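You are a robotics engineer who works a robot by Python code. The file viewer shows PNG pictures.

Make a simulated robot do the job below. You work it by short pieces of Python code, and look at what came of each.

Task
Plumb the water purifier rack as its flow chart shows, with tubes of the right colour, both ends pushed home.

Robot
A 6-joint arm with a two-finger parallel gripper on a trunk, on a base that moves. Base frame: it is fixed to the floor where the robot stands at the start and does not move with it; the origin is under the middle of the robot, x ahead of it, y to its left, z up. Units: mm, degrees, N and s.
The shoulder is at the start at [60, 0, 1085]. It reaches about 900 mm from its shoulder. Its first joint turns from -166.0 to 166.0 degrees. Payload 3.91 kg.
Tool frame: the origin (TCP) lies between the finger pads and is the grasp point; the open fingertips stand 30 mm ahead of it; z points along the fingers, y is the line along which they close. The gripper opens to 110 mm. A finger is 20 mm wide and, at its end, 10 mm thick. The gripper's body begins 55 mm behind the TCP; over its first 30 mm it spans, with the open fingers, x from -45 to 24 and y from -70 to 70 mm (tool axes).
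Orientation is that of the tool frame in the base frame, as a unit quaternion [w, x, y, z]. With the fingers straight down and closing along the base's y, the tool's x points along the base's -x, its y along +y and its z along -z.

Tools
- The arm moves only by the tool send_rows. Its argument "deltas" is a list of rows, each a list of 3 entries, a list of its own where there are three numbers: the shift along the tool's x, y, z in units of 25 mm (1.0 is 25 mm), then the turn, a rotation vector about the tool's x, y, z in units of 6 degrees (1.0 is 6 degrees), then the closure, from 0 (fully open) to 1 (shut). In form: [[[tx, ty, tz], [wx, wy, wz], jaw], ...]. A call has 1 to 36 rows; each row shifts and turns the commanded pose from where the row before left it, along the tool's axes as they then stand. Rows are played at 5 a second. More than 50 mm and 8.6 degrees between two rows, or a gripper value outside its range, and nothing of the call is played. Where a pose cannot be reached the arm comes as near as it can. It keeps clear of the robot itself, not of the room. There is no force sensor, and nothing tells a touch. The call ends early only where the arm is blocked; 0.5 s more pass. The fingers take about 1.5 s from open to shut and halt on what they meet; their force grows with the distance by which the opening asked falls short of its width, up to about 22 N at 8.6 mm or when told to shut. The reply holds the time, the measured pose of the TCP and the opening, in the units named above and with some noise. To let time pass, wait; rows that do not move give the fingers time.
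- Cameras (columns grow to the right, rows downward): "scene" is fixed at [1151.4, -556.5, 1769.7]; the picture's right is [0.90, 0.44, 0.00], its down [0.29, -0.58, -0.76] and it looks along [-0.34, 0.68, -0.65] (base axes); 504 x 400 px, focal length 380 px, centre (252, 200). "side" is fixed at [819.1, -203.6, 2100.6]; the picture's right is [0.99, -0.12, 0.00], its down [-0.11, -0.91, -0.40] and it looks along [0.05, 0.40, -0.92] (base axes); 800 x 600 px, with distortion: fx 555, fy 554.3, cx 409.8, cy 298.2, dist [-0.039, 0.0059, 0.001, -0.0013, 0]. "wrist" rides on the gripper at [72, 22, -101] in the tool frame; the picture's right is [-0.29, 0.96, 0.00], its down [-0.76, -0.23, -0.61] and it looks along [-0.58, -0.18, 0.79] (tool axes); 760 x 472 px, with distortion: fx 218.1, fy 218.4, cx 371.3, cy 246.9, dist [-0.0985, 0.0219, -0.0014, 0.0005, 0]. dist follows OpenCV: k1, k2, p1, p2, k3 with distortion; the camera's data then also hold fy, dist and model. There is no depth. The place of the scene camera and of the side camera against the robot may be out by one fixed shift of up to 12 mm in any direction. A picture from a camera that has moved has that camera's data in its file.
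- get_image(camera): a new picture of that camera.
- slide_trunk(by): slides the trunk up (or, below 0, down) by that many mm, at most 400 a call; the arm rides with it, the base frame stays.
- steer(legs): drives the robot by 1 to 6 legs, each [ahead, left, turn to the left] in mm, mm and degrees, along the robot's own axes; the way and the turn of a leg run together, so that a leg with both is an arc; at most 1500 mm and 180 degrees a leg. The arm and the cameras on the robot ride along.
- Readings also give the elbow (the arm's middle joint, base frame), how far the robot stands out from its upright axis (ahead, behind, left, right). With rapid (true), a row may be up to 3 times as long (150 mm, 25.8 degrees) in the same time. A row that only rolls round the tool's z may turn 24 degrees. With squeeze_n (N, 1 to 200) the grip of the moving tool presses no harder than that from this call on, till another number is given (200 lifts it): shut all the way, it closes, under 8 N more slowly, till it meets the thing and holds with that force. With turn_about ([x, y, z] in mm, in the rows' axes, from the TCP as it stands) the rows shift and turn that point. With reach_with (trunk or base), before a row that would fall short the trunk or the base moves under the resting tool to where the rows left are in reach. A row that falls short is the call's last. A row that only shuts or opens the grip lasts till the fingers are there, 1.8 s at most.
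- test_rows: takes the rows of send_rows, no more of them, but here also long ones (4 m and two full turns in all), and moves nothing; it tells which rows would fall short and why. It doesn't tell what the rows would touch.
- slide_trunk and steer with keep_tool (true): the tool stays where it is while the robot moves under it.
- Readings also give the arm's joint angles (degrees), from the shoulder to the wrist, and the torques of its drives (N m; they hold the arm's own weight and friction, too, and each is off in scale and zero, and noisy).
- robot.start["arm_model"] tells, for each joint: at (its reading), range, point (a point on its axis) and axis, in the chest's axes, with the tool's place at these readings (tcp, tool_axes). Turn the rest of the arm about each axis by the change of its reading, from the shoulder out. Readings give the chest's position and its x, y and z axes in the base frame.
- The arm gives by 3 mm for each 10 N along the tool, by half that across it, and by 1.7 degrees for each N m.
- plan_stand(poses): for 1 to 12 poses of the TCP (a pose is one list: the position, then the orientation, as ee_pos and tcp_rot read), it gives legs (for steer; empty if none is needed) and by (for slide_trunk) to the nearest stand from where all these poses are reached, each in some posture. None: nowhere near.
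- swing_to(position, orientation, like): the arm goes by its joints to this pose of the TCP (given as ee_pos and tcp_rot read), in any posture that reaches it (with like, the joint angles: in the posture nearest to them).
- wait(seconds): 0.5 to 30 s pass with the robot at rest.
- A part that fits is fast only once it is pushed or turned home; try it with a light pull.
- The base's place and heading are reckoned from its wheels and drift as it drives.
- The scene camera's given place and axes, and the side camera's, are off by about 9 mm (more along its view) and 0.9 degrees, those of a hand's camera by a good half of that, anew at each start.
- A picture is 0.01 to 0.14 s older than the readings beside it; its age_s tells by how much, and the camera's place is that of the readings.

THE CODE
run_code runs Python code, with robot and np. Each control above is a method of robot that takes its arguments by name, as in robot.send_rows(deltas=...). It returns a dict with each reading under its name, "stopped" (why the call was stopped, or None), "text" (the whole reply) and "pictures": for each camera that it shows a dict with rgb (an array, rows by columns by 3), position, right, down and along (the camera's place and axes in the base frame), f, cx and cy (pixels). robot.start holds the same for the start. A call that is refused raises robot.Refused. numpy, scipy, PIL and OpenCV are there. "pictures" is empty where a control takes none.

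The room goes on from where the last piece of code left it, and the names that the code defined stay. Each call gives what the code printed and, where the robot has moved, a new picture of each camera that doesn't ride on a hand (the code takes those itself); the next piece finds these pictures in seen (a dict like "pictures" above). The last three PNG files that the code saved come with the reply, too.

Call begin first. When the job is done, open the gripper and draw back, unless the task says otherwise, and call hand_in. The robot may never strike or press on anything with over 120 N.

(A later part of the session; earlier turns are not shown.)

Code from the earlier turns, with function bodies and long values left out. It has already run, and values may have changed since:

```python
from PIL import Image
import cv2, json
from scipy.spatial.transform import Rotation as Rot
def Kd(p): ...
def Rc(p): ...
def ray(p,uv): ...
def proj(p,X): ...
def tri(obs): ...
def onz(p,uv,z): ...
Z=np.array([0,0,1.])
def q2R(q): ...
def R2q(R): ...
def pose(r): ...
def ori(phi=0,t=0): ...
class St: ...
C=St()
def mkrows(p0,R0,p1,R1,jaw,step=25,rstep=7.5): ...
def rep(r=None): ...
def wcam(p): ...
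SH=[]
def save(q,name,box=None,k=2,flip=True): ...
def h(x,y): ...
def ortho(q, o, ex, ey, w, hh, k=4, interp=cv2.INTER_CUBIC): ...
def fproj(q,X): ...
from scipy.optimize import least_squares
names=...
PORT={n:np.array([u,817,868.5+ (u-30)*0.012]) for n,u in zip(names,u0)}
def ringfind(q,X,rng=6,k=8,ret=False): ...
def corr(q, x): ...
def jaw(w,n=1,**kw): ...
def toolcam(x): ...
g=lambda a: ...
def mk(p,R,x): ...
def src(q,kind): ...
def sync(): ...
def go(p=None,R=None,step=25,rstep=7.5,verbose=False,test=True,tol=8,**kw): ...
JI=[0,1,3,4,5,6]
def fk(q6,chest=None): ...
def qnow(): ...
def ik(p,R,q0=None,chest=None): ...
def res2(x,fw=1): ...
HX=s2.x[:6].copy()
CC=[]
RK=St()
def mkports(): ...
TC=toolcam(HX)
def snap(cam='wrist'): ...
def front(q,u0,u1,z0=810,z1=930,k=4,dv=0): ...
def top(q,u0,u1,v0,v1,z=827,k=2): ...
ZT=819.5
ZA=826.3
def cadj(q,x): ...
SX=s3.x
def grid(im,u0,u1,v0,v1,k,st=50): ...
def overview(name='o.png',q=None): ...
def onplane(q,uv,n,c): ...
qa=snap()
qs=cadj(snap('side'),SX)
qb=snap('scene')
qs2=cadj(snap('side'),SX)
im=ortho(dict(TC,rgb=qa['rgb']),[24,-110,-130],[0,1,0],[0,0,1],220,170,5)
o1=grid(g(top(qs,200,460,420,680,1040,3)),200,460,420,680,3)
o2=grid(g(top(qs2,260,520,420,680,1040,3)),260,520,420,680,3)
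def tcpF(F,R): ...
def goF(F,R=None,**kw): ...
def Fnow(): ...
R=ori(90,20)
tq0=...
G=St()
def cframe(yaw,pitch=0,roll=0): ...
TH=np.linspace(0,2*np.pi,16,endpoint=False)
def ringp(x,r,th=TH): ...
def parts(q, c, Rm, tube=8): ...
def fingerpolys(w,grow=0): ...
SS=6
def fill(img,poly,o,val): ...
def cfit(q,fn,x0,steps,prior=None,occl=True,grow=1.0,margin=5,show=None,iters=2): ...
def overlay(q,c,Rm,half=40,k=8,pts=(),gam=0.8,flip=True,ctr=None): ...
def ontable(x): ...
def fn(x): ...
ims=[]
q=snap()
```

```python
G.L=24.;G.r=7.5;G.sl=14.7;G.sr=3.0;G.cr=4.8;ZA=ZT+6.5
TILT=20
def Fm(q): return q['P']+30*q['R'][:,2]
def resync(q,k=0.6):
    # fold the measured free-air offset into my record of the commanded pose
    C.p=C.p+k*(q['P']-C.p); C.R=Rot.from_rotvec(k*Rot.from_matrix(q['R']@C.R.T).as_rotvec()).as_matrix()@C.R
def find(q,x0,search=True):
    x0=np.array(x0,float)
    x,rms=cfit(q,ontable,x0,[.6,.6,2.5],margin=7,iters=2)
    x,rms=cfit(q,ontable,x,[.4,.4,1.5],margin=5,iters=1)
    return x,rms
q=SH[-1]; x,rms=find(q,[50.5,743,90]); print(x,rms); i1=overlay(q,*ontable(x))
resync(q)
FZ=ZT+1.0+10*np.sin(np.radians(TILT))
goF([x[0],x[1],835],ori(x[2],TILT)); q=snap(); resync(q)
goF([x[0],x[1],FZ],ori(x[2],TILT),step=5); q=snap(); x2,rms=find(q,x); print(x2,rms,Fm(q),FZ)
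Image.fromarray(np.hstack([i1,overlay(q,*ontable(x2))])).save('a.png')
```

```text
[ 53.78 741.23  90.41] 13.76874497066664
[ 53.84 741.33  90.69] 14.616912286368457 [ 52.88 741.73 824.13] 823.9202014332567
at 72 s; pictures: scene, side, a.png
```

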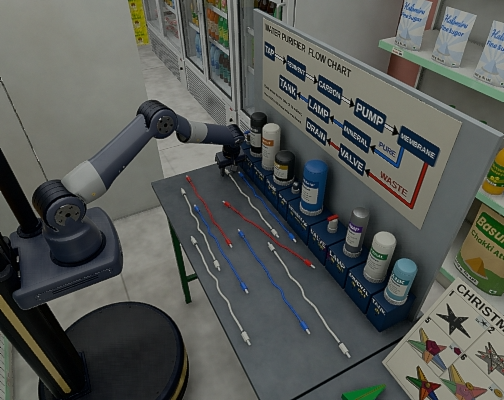

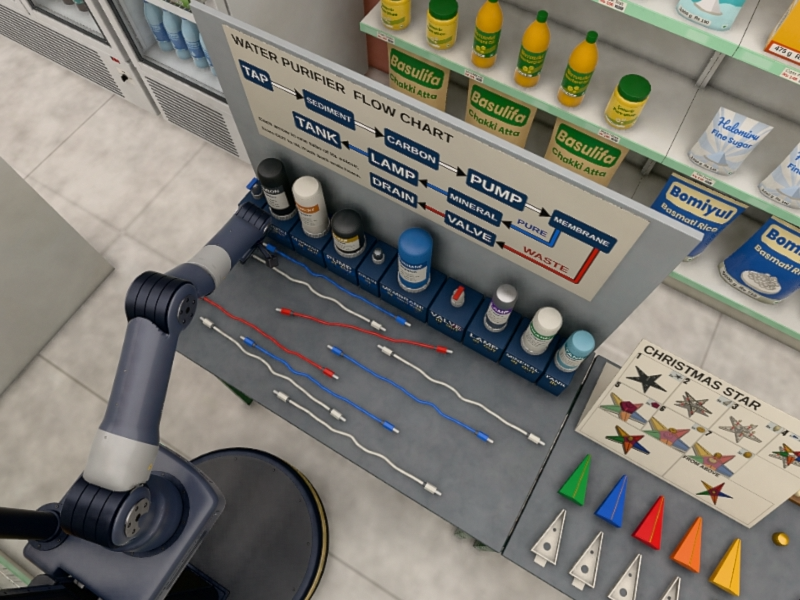

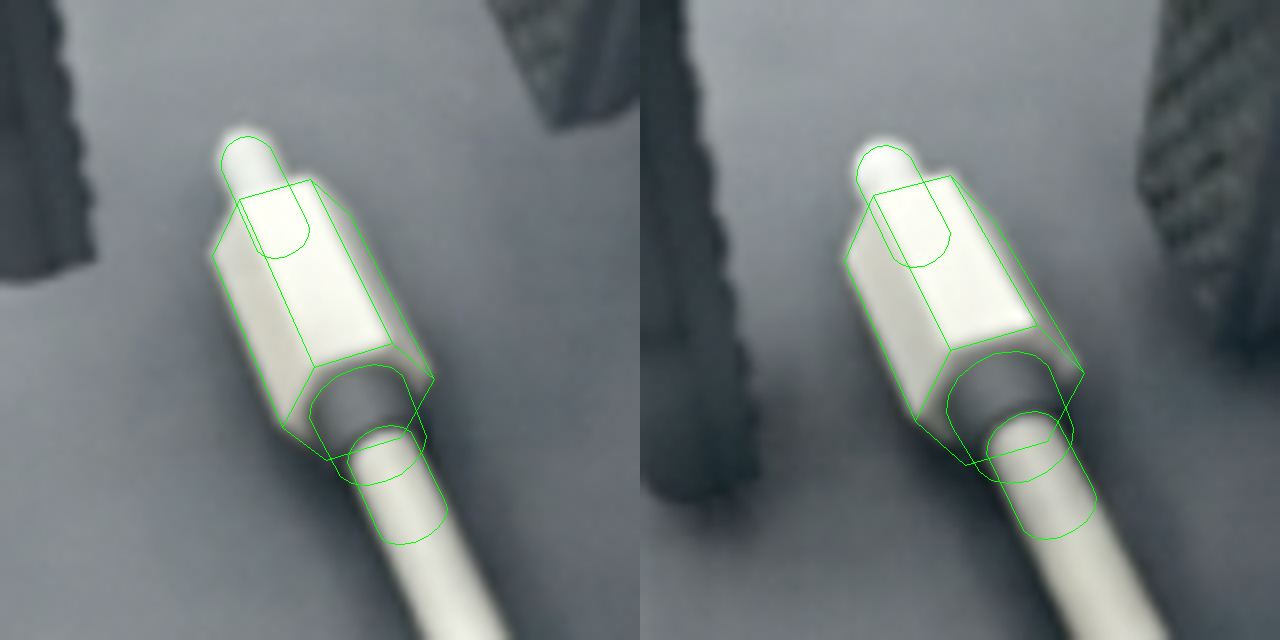

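```python
G.sl=15.2
def intool(q,c,Rm): return q['R'].T@(c-q['P']), q['R'].T@Rm
def tq(q): return dict(TC,rgb=q['rgb'],w=q['w'])
H=St(); H.c,H.R=intool(q,*ontable(x2)); print(H.c,H.R)
print(jaw(0,1)); go(); q1=snap(); print(q1['w'])
goF(Fnow()+[0,-5,20],step=8); q2=snap(); print(q2['w'])
goF(Fnow()+[0,-30,25],step=10); q3=snap(); print(q3['w'])
Image.fromarray(np.hstack([overlay(tq(a),H.c,H.R,k=7) for a in (q1,q2,q3)])).save('a.png'); save(q3,'b.png')
```

```text
[ 0.26  0.41 27.92] [[-0.94  0.01 -0.34]
 [ 0.01  1.    0.  ]
 [ 0.34 -0.   -0.94]]
14.0
14.0
14.0
14.0
at 75 s; pictures: scene, side, a.png, b.png
```

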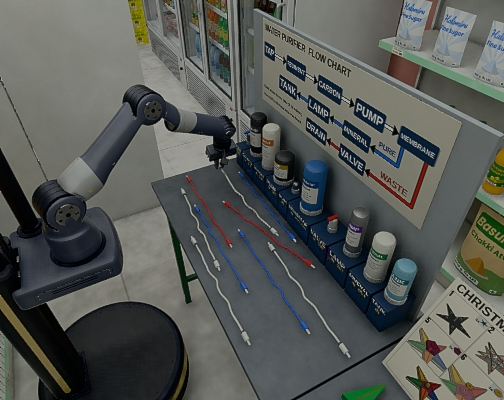

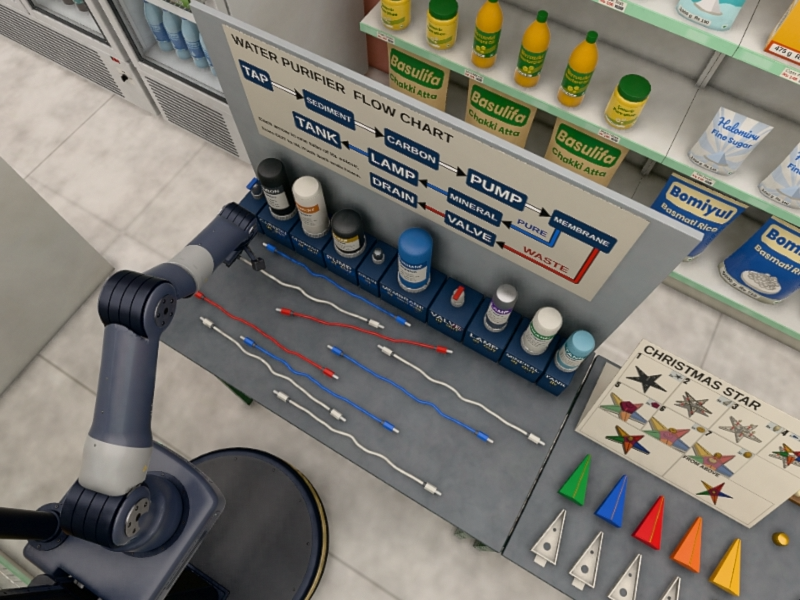

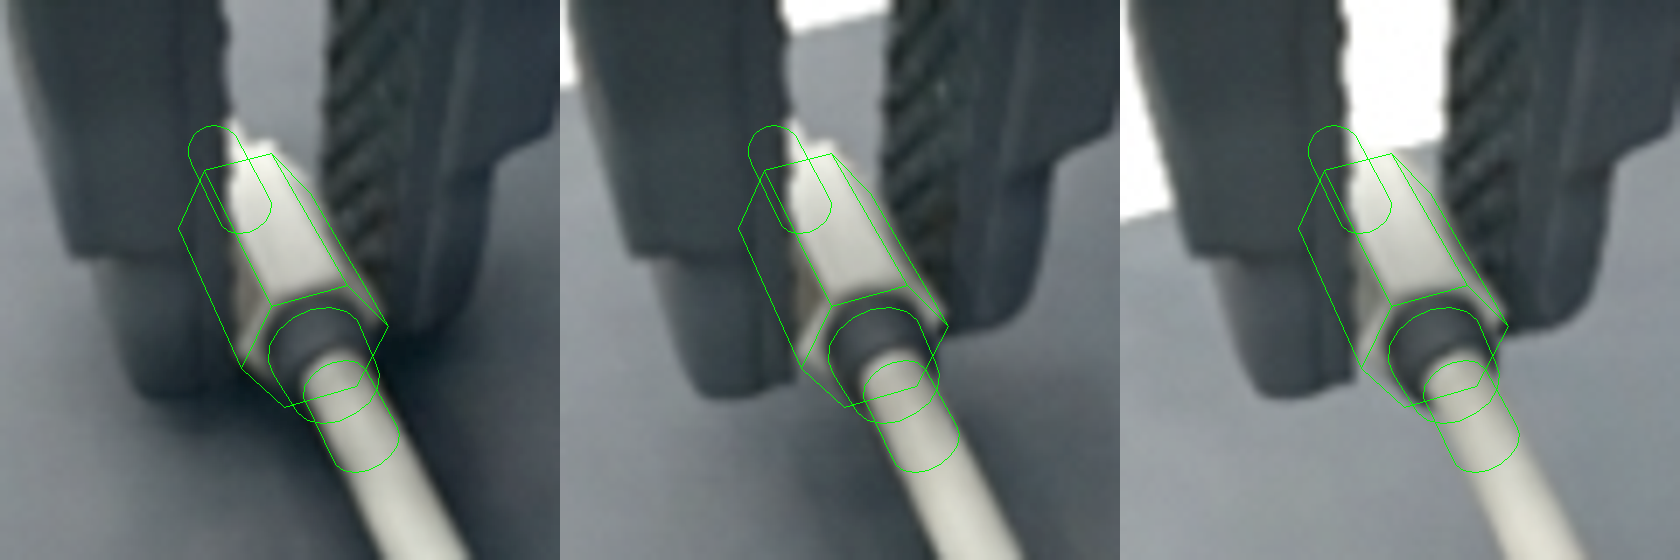

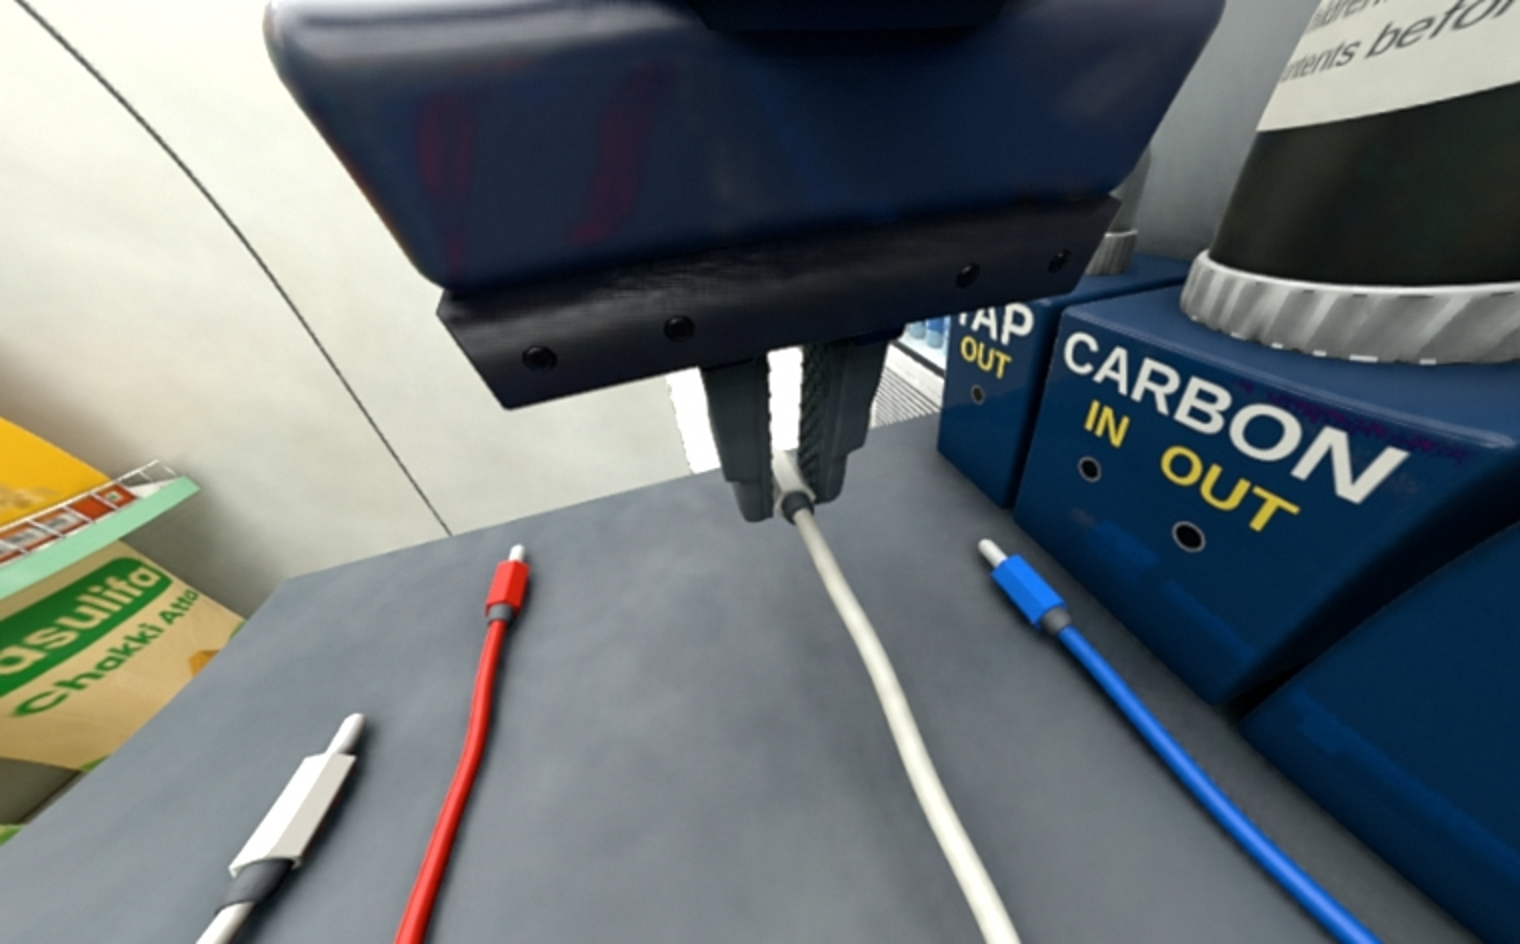

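```python
RN=ori(0,TILT).T@cframe(0)   # nominal grip frame in the tool
def inh(x): # along, side, up, pitch, yaw, roll
    return np.array([0,0,30.])+RN@np.array(x[:3]), RN@cframe(0).T@cframe(x[4],x[3],x[5])
def hx_of(c,Rm): return np.r_[RN.T@(c-[0,0,30]),0,0,0]
def handfit(q,x0,sig=(1.5,.5,1.0,3,.7,10),xp=None):
    xp=np.array(x0 if xp is None else xp,float)
    return cfit(tq(q),inh,x0,[.4,.3,.3,1.5,1.5,3],prior=lambda x:(x-xp)/np.array(sig)*1.5,grow=0.8,margin=4,iters=2)
x0=hx_of(H.c,H.R); print(x0)
for a in (q1,q2,q3):
    xh,rms=handfit(a,x0); print(xh,rms)
H.x=xh
def tipT():
    c,Rm=inh(H.x); return c+Rm[:,0]*(G.L/2+G.sl)
def toport(n,gap,dz=0,du=0,**kw):
    c,Rm=inh(H.x); R=ori(np.degrees(RK.a)-H.x[4],TILT+H.x[3]*-1*0)
    tip=PORT[n]-RK.n*gap+Z*dz+RK.u*du
    return go(tip-R@tipT(),R,**kw)
goF([40,700,875],ori(60,TILT),step=12,rstep=5)
toport('TAP',40,step=10,rstep=5); toport('TAP',20,step=10,verbose=True)
q=snap(); xh,rms=handfit(q,H.x); print(xh,rms)
Image.fromarray(overlay(tq(q),*inh(xh))).save('a.png'); save(q,'b.png'); overview()
```

```text
[-0.95  0.41  1.87  0.    0.    0.  ]
[ 1.3  -0.12  2.03  3.77  0.5   0.94] 15.368470704556199
[ 1.64 -0.04  2.01  3.49  0.18  2.76] 14.285450648175287
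[ 0.01 -0.58  1.98  0.51 -1.44  5.65] 14.826440945797769
t 80.2 pos [ 26.69 747.82 893.5 ] err [ 0.48 -1.65 -2.02] rot err [ 0.2  -0.29  0.01] w 14.0 q [-25.4, 65.0, 0.0, 51.7, -11.9, 45.5, 31.7]
[ 1.43 -0.96  1.09  2.45 -0.22  2.54] 16.02760260167789
at 81 s; pictures: scene, side, a.png, b.png, o.png
```

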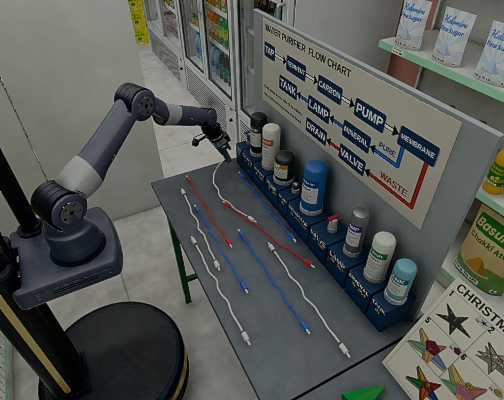

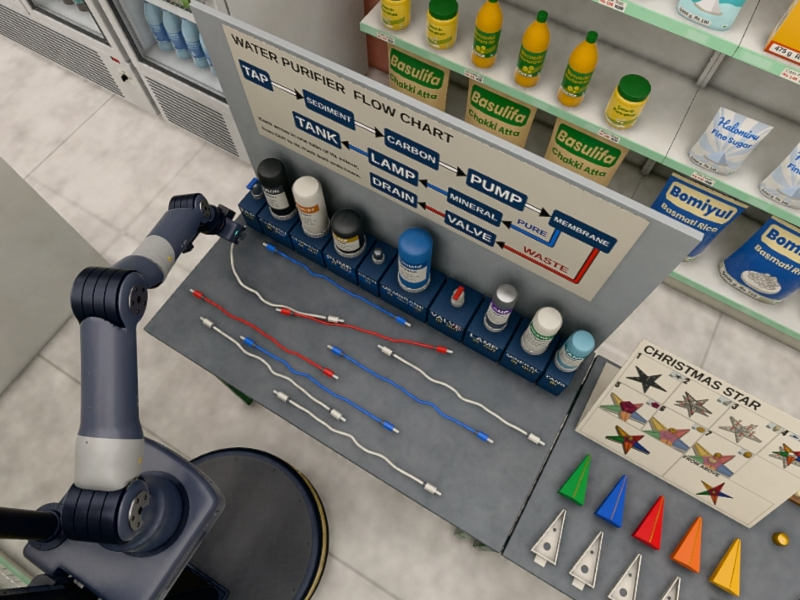

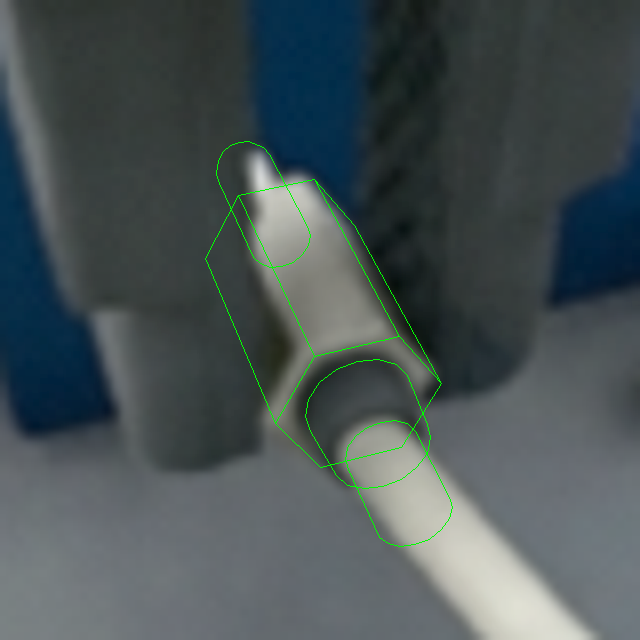

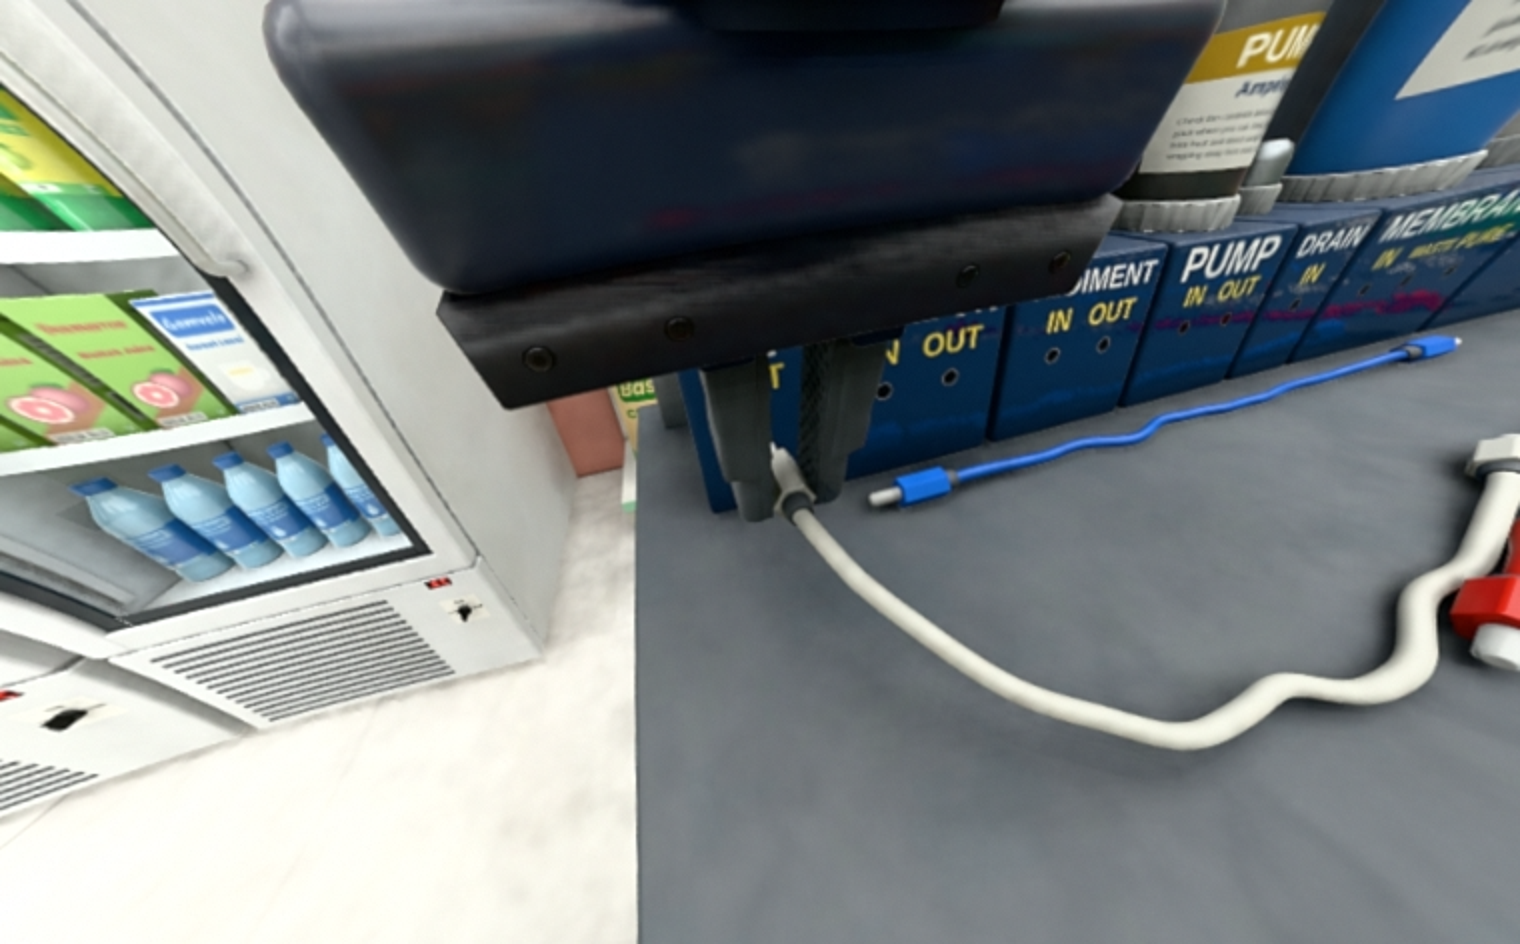

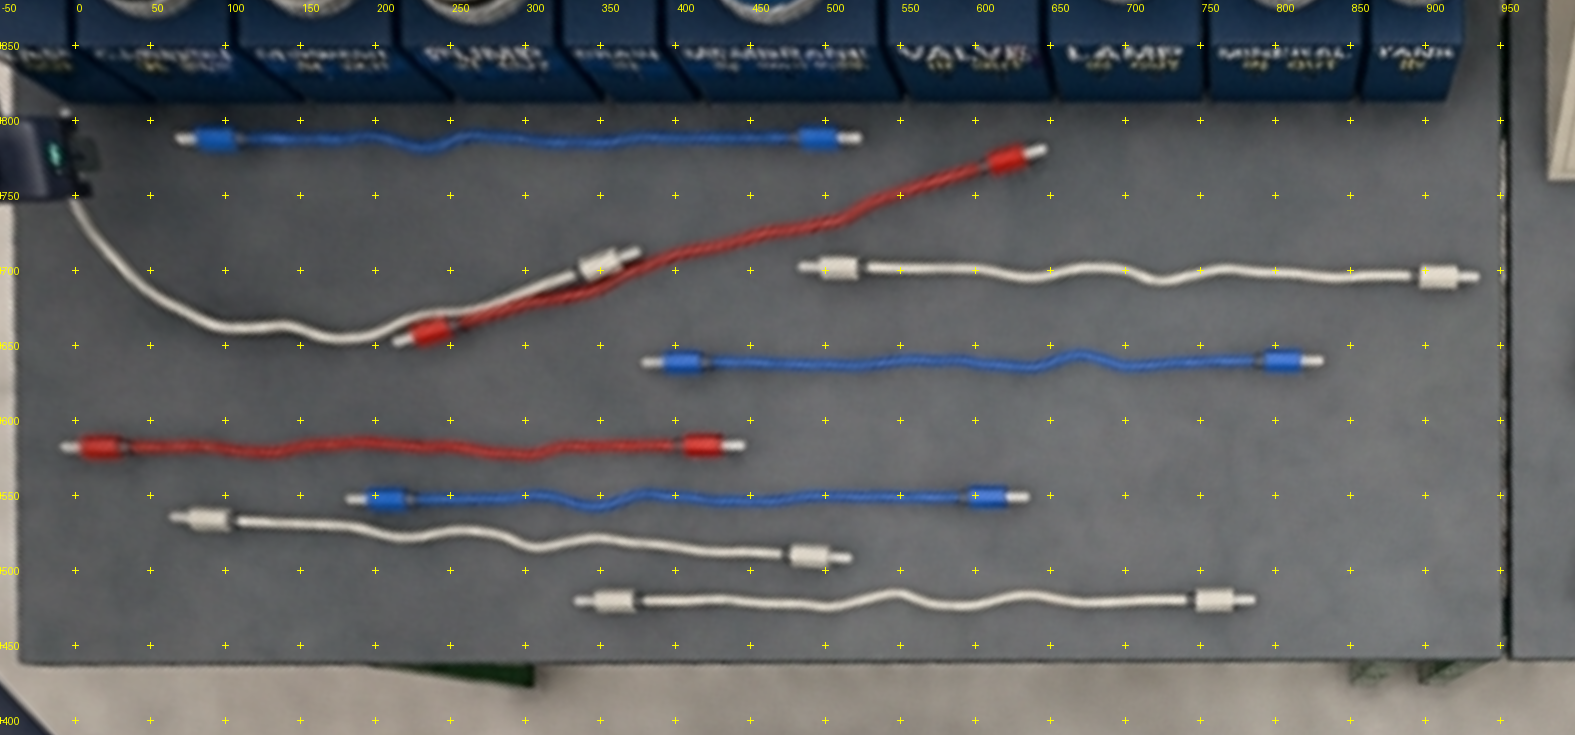

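```python
USED=set()
def occluded(q,X,grow=5):
    uv=fproj(q,X)[0]
    for p in fingerpolys(q['w'],grow):
        if cv2.pointPolygonTest(cv2.convexHull(p.astype(np.float32)),(float(uv[0]),float(uv[1])),False)>=0: return True
    return False
def rackobs(q,rng=3,maxd=330,thr=0.84):
    ob=[]
    for n in names:
        if n in USED: continue
        uv=fproj(q,PORT[n])[0]
        if not(12<uv[0]<748 and 12<uv[1]<460) or np.linalg.norm(PORT[n]-q['position'])>maxd or occluded(q,PORT[n],3): continue
        Y,mx=ringfind(q,PORT[n],rng=rng)
        if mx>thr: ob.append((n,fproj(q,Y)[0],mx))
    return ob
def rackfit(q,sp=0.7,rng=3,verbose=False):
    ob=rackobs(q,rng)
    if not ob: q['Pv'],q['Rv']=q['P'],q['R']; q['nob']=0; return q
    X=np.array([PORT[n] for n,_,_ in ob]);uv=np.array([o[1] for o in ob])
    def f(x):
        c=mk(q['P']+x[:3],Rot.from_rotvec(x[3:]).as_matrix()@q['R'],HX)
        return np.r_[(fproj(c,X)-uv).ravel()/0.15,x[:3]/sp,x[3:]/0.0012]
    so=least_squares(f,np.zeros(6),x_scale=[1]*3+[.002]*3,loss='soft_l1')
    q['Pv']=q['P']+so.x[:3];q['Rv']=Rot.from_rotvec(so.x[3:]).as_matrix()@q['R'];q['nob']=len(ob)
    if verbose: print('rackfit',[o[0] for o in ob],so.x[:3],np.degrees(so.x[3:]),'res px',(so.fun[:-6].std()*.15).round(2))
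    return q
def tiperr(q,n):
    e=q['Pv']+q['Rv']@tipT()-PORT[n]; return np.array([e@RK.u,e@RK.n,e[2]])
H.x=np.array([0.5,-0.2,2.0,1.0,0,3.])
def align(n,gap,its=2,dz=0,du=0):
    for i in range(its):
        go(); q=rackfit(snap(),verbose=True); e=tiperr(q,n); print(' tip-port',e)
        d=np.array([du,-gap,dz])-e
        if np.abs(d).max()<0.3: break
        go(C.p+RK.u*d[0]+RK.n*d[1]+Z*d[2],step=5)
    return q
q=align('TAP',10,2); q=align('TAP',4,3)
go(); q=rackfit(snap(),verbose=True); print(tiperr(q,'TAP'))
def pv(q,n):
    return overlay(tq(q),*inh(H.x),pts=[q['Rv'].T@(PORT[n]-q['Pv'])])
Image.fromarray(pv(q,'TAP')).save('a.png')
```

```text
rackfit ['CARB_O', 'SED_I', 'SED_O'] [0.06 0.64 0.17] [0.   0.01 0.01] res px 0.04
 tip-port [ -0.87 -20.07  -0.44]
rackfit ['CARB_I', 'CARB_O', 'SED_I', 'SED_O'] [0.1  0.04 0.54] [ 0.    0.02 -0.01] res px 0.06
 tip-port [  0.75 -10.45   0.34]
rackfit ['CARB_I', 'CARB_O', 'SED_I', 'SED_O'] [-0.48 -0.    0.53] [ 0.    0.01 -0.02] res px 0.09
 tip-port [-0.59 -9.86  0.41]
rackfit ['CARB_I', 'CARB_O', 'SED_I', 'SED_O'] [-0.28  0.05  0.44] [ 0.    0.02 -0.02] res px 0.06
 tip-port [ 0.24 -3.58 -0.45]
rackfit ['CARB_I', 'CARB_O', 'SED_I', 'SED_O'] [-0.34 -0.13  0.63] [ 0.   -0.01 -0.01] res px 0.06
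 tip-port [ 0.15 -3.78 -0.33]
rackfit ['CARB_I', 'CARB_O', 'SED_I', 'SED_O'] [-0.32  0.48 -0.55] [-0.    0.04  0.  ] res px 0.07
[-0.39 -4.46  0.57]
at 86 s; pictures: scene, side, a.png
```

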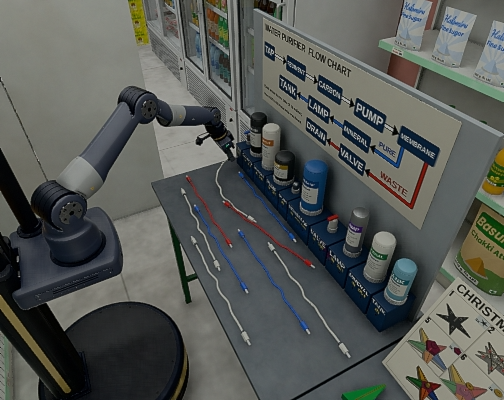

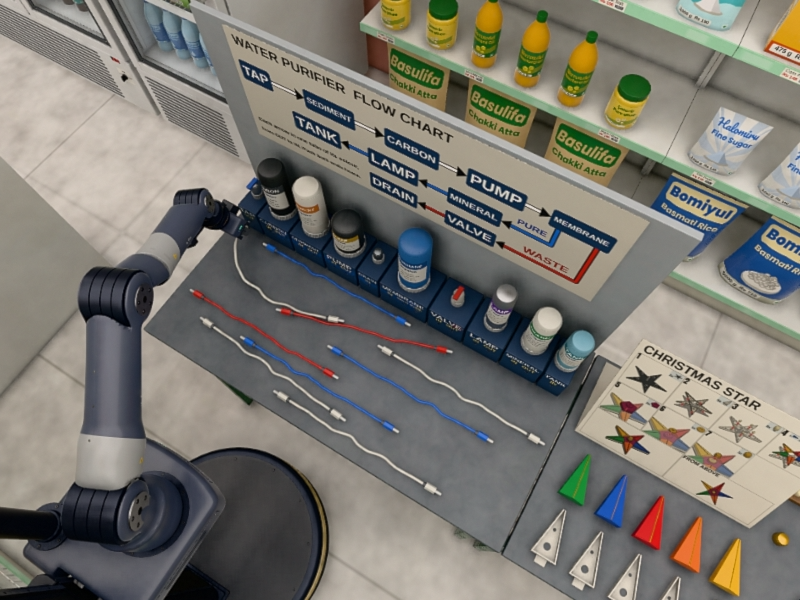

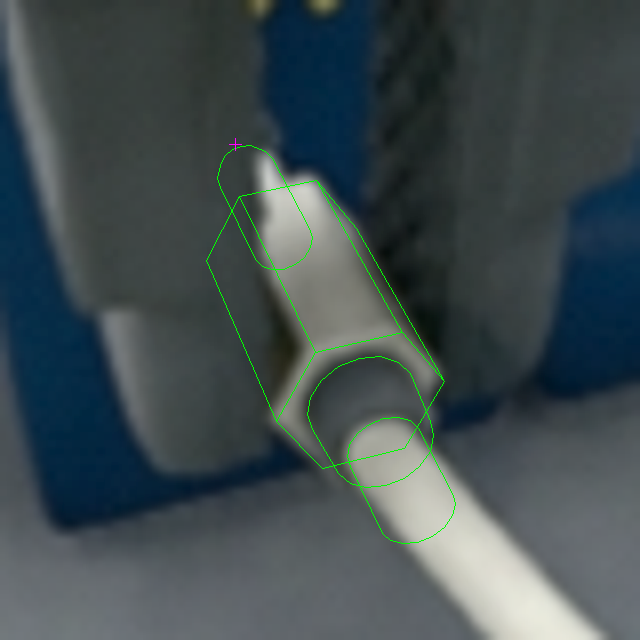

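```python
def jac(q6):
    p0,_=fk(q6); R0=fk(q6)[1]; f0=p0+30*R0[:,2]
    J=[]
    for i in range(6):
        qq=q6.copy();qq[i]+=0.1;p,R=fk(qq);J.append((p+30*R[:,2]-f0)/np.radians(0.1)/1000)
    return np.array(J)
def tau(): return np.array(C.last['joint torques'])[JI]
def force(t0):
    wt=np.array([1/.4,1/.5,1/.4,1/.12,1/.12,1/.05])
    return np.linalg.lstsq(jac(qnow())*wt[:,None],(tau()-t0)*wt,rcond=None)[0]
def status(n,t0,p0,e0):
    q=rackfit(snap()); e=tiperr(q,n); cmd=(C.p-p0)@RK.n+e0[1]
    print(f'cmd depth {cmd:5.1f} tip {e} lag {cmd-e[1]:4.1f} F {force(t0).round(0)} w {q["w"]} rings {q["nob"]}')
    return q,e,cmd
t0=tau();p0=C.p.copy();e0=np.array([0,-4.1,0]); PI=[]
for i in range(8):
    go(C.p+RK.n*2); go(); q,e,cmd=status('TAP',t0,p0,e0); PI.append(q)
    if cmd-e[1]>2.5: break
Image.fromarray(np.hstack([pv(a,'TAP') for a in (PI[2],PI[-1])])).save('a.png')
```

```text
cmd depth  -2.1 tip [-0.09 -3.26  0.53] lag  1.2 F [ 0. -1.  0.] w 14.0 rings 4
cmd depth  -0.1 tip [ 0.2  -0.25 -0.  ] lag  0.2 F [ 0. -0.  1.] w 14.0 rings 4
cmd depth   1.9 tip [-0.28  1.52 -0.07] lag  0.4 F [ 0. -1.  1.] w 14.0 rings 4
cmd depth   3.9 tip [ 0.42  3.4  -0.09] lag  0.5 F [-0.  0.  1.] w 14.0 rings 4
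cmd depth   5.9 tip [0.37 4.55 0.16] lag  1.4 F [-2.  3.  0.] w 14.0 rings 4
cmd depth   7.9 tip [0.48 5.94 0.07] lag  2.0 F [-2.  6.  0.] w 14.0 rings 4
cmd depth   9.9 tip [0.11 7.95 0.23] lag  1.9 F [-1.  5.  2.] w 14.0 rings 4
cmd depth  11.9 tip [0.17 9.26 0.11] lag  2.6 F [-2.  8.  2.] w 14.0 rings 4
at 92 s; pictures: scene, side, a.png
```

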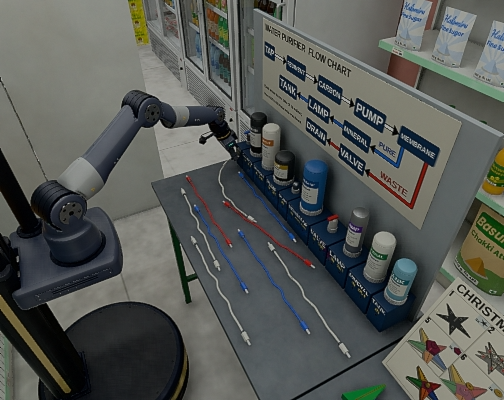

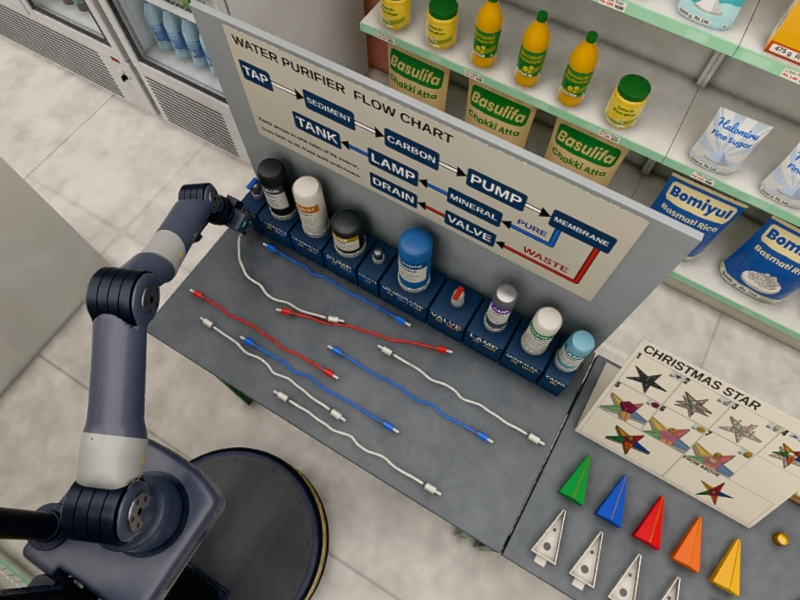

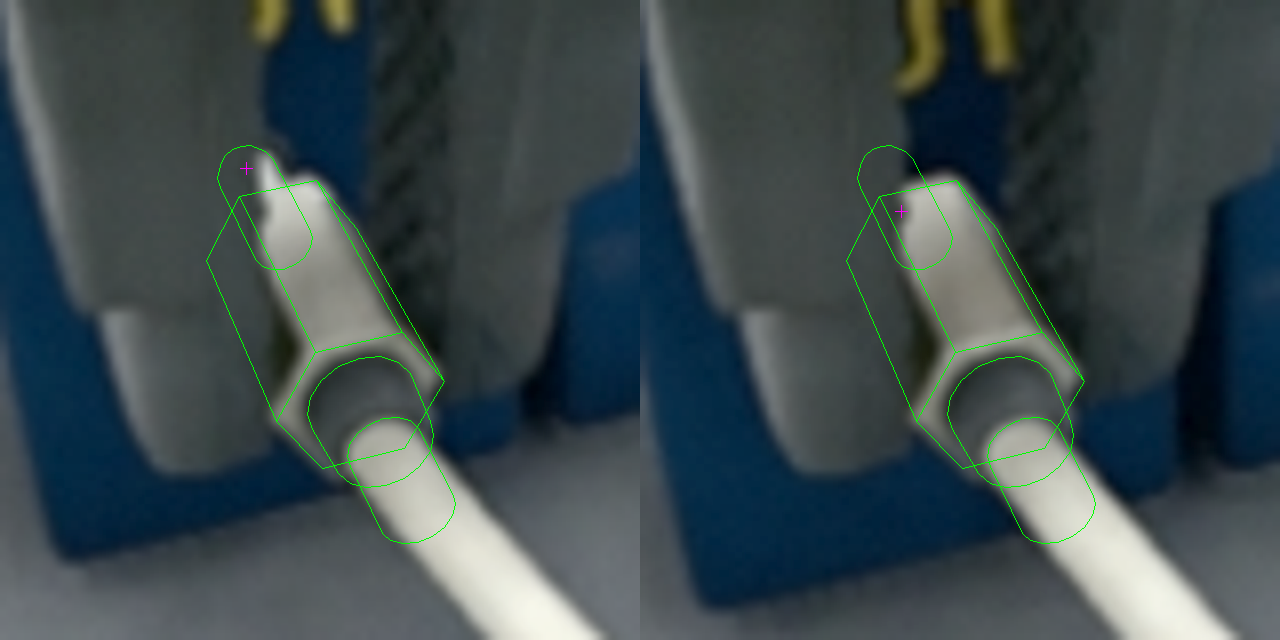

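```python
for i in range(9):
    go(C.p+RK.n*1.5); go(); q,e,cmd=status('TAP',t0,p0,e0); PI.append(q)
    if cmd-e[1]>6.5 or force(t0)[1]>24: break
Image.fromarray(np.hstack([pv(a,'TAP') for a in (PI[-4],PI[-1])])).save('a.png')
```

```text
cmd depth  13.4 tip [0.23 9.7  0.05] lag  3.7 F [-2.  9. -0.] w 14.0 rings 4
cmd depth  14.9 tip [ 0.23 10.35  0.03] lag  4.5 F [-3. 11.  0.] w 14.0 rings 4
cmd depth  16.4 tip [ 0.13 11.01  0.13] lag  5.4 F [-3. 15.  0.] w 14.0 rings 4
cmd depth  17.9 tip [ 0.25 11.64 -0.03] lag  6.3 F [-2. 17.  0.] w 14.0 rings 4
cmd depth  19.4 tip [ 0.04 14.73  0.1 ] lag  4.7 F [-2. 13.  1.] w 14.0 rings 4
cmd depth  20.9 tip [ 0.13 15.42 -0.03] lag  5.5 F [-2. 15.  1.] w 14.0 rings 4
cmd depth  22.4 tip [ 0.11 15.58 -0.1 ] lag  6.8 F [-4. 20.  0.] w 14.0 rings 4
at 98 s; pictures: scene, side, a.png
```

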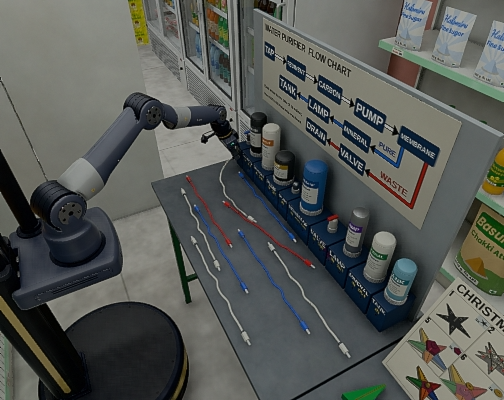

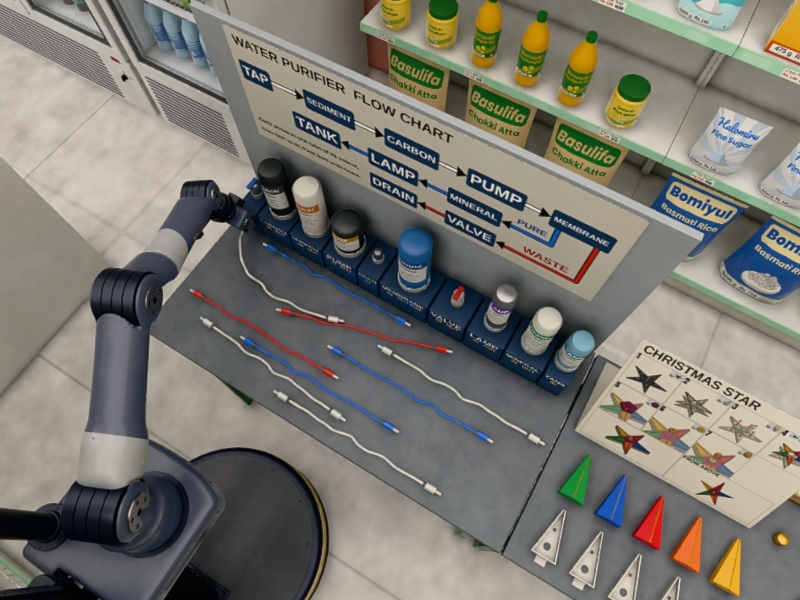

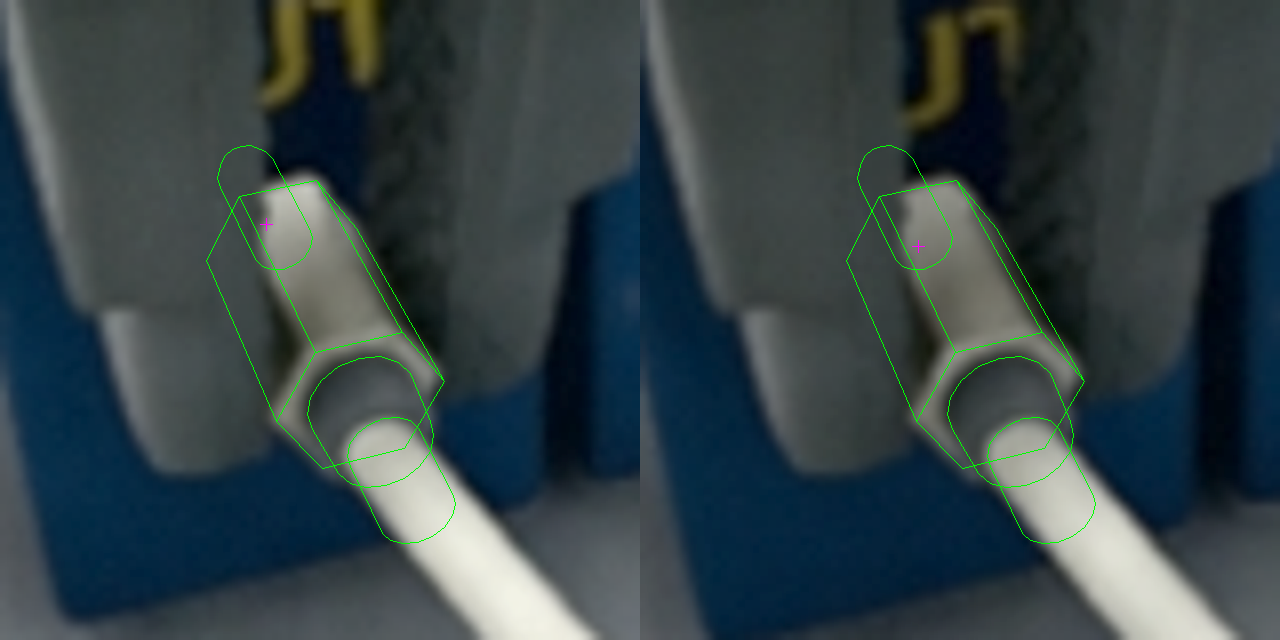

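```python
def setdepth(d,p0,e0): go(C.p+RK.n*(d-((C.p-p0)@RK.n+e0[1])),step=3); go()
for d in (15.5,13.5,12,15.3):
    setdepth(d,p0,e0); status('TAP',t0,p0,e0)
print(jaw(28,2)); go(); qa=rackfit(snap())
go(C.p-C.R[:,2]*25,step=8); go(C.p+np.array([10,-25,15]),step=10)
USED.add('TAP')
jaw(70); go(); qb=rackfit(snap())
def vcam(q):
    o=mk(q['Pv'],q['Rv'],HX); o['rgb']=q['rgb']; o['w']=q['w']; return o
def seat(n,x): return PORT[n]-RK.n*(G.L/2+x[0]), cframe(np.degrees(RK.a),0,x[1])
ims=[]
for a in (qa,qb):
    x,rms=cfit(vcam(a),lambda x:seat('TAP',x),[0,0],[.4,3]); print('gap, roll',x,rms); ims.append(overlay(vcam(a),*seat('TAP',x)))
Image.fromarray(np.hstack(ims)).save('a.png'); save(qb,'b.png'); overview()
```

```text
cmd depth  15.5 tip [-0.1  15.16  0.26] lag  0.3 F [-1. -1.  3.] w 14.0 rings 4
cmd depth  13.5 tip [-0.02 15.39  0.17] lag -1.9 F [-0. -9.  5.] w 14.0 rings 4
cmd depth  12.0 tip [ 0.   14.93  0.18] lag -2.9 F [  1. -12.   6.] w 14.0 rings 4
cmd depth  15.3 tip [-0.03 14.85  0.31] lag  0.5 F [-1. -2.  3.] w 14.0 rings 4
27.5
gap, roll [0.73 2.06] 20.45718209944608
gap, roll [ 1.08 -0.22] 41.97392004365225
at 106 s; pictures: scene, side, a.png, b.png, o.png
```

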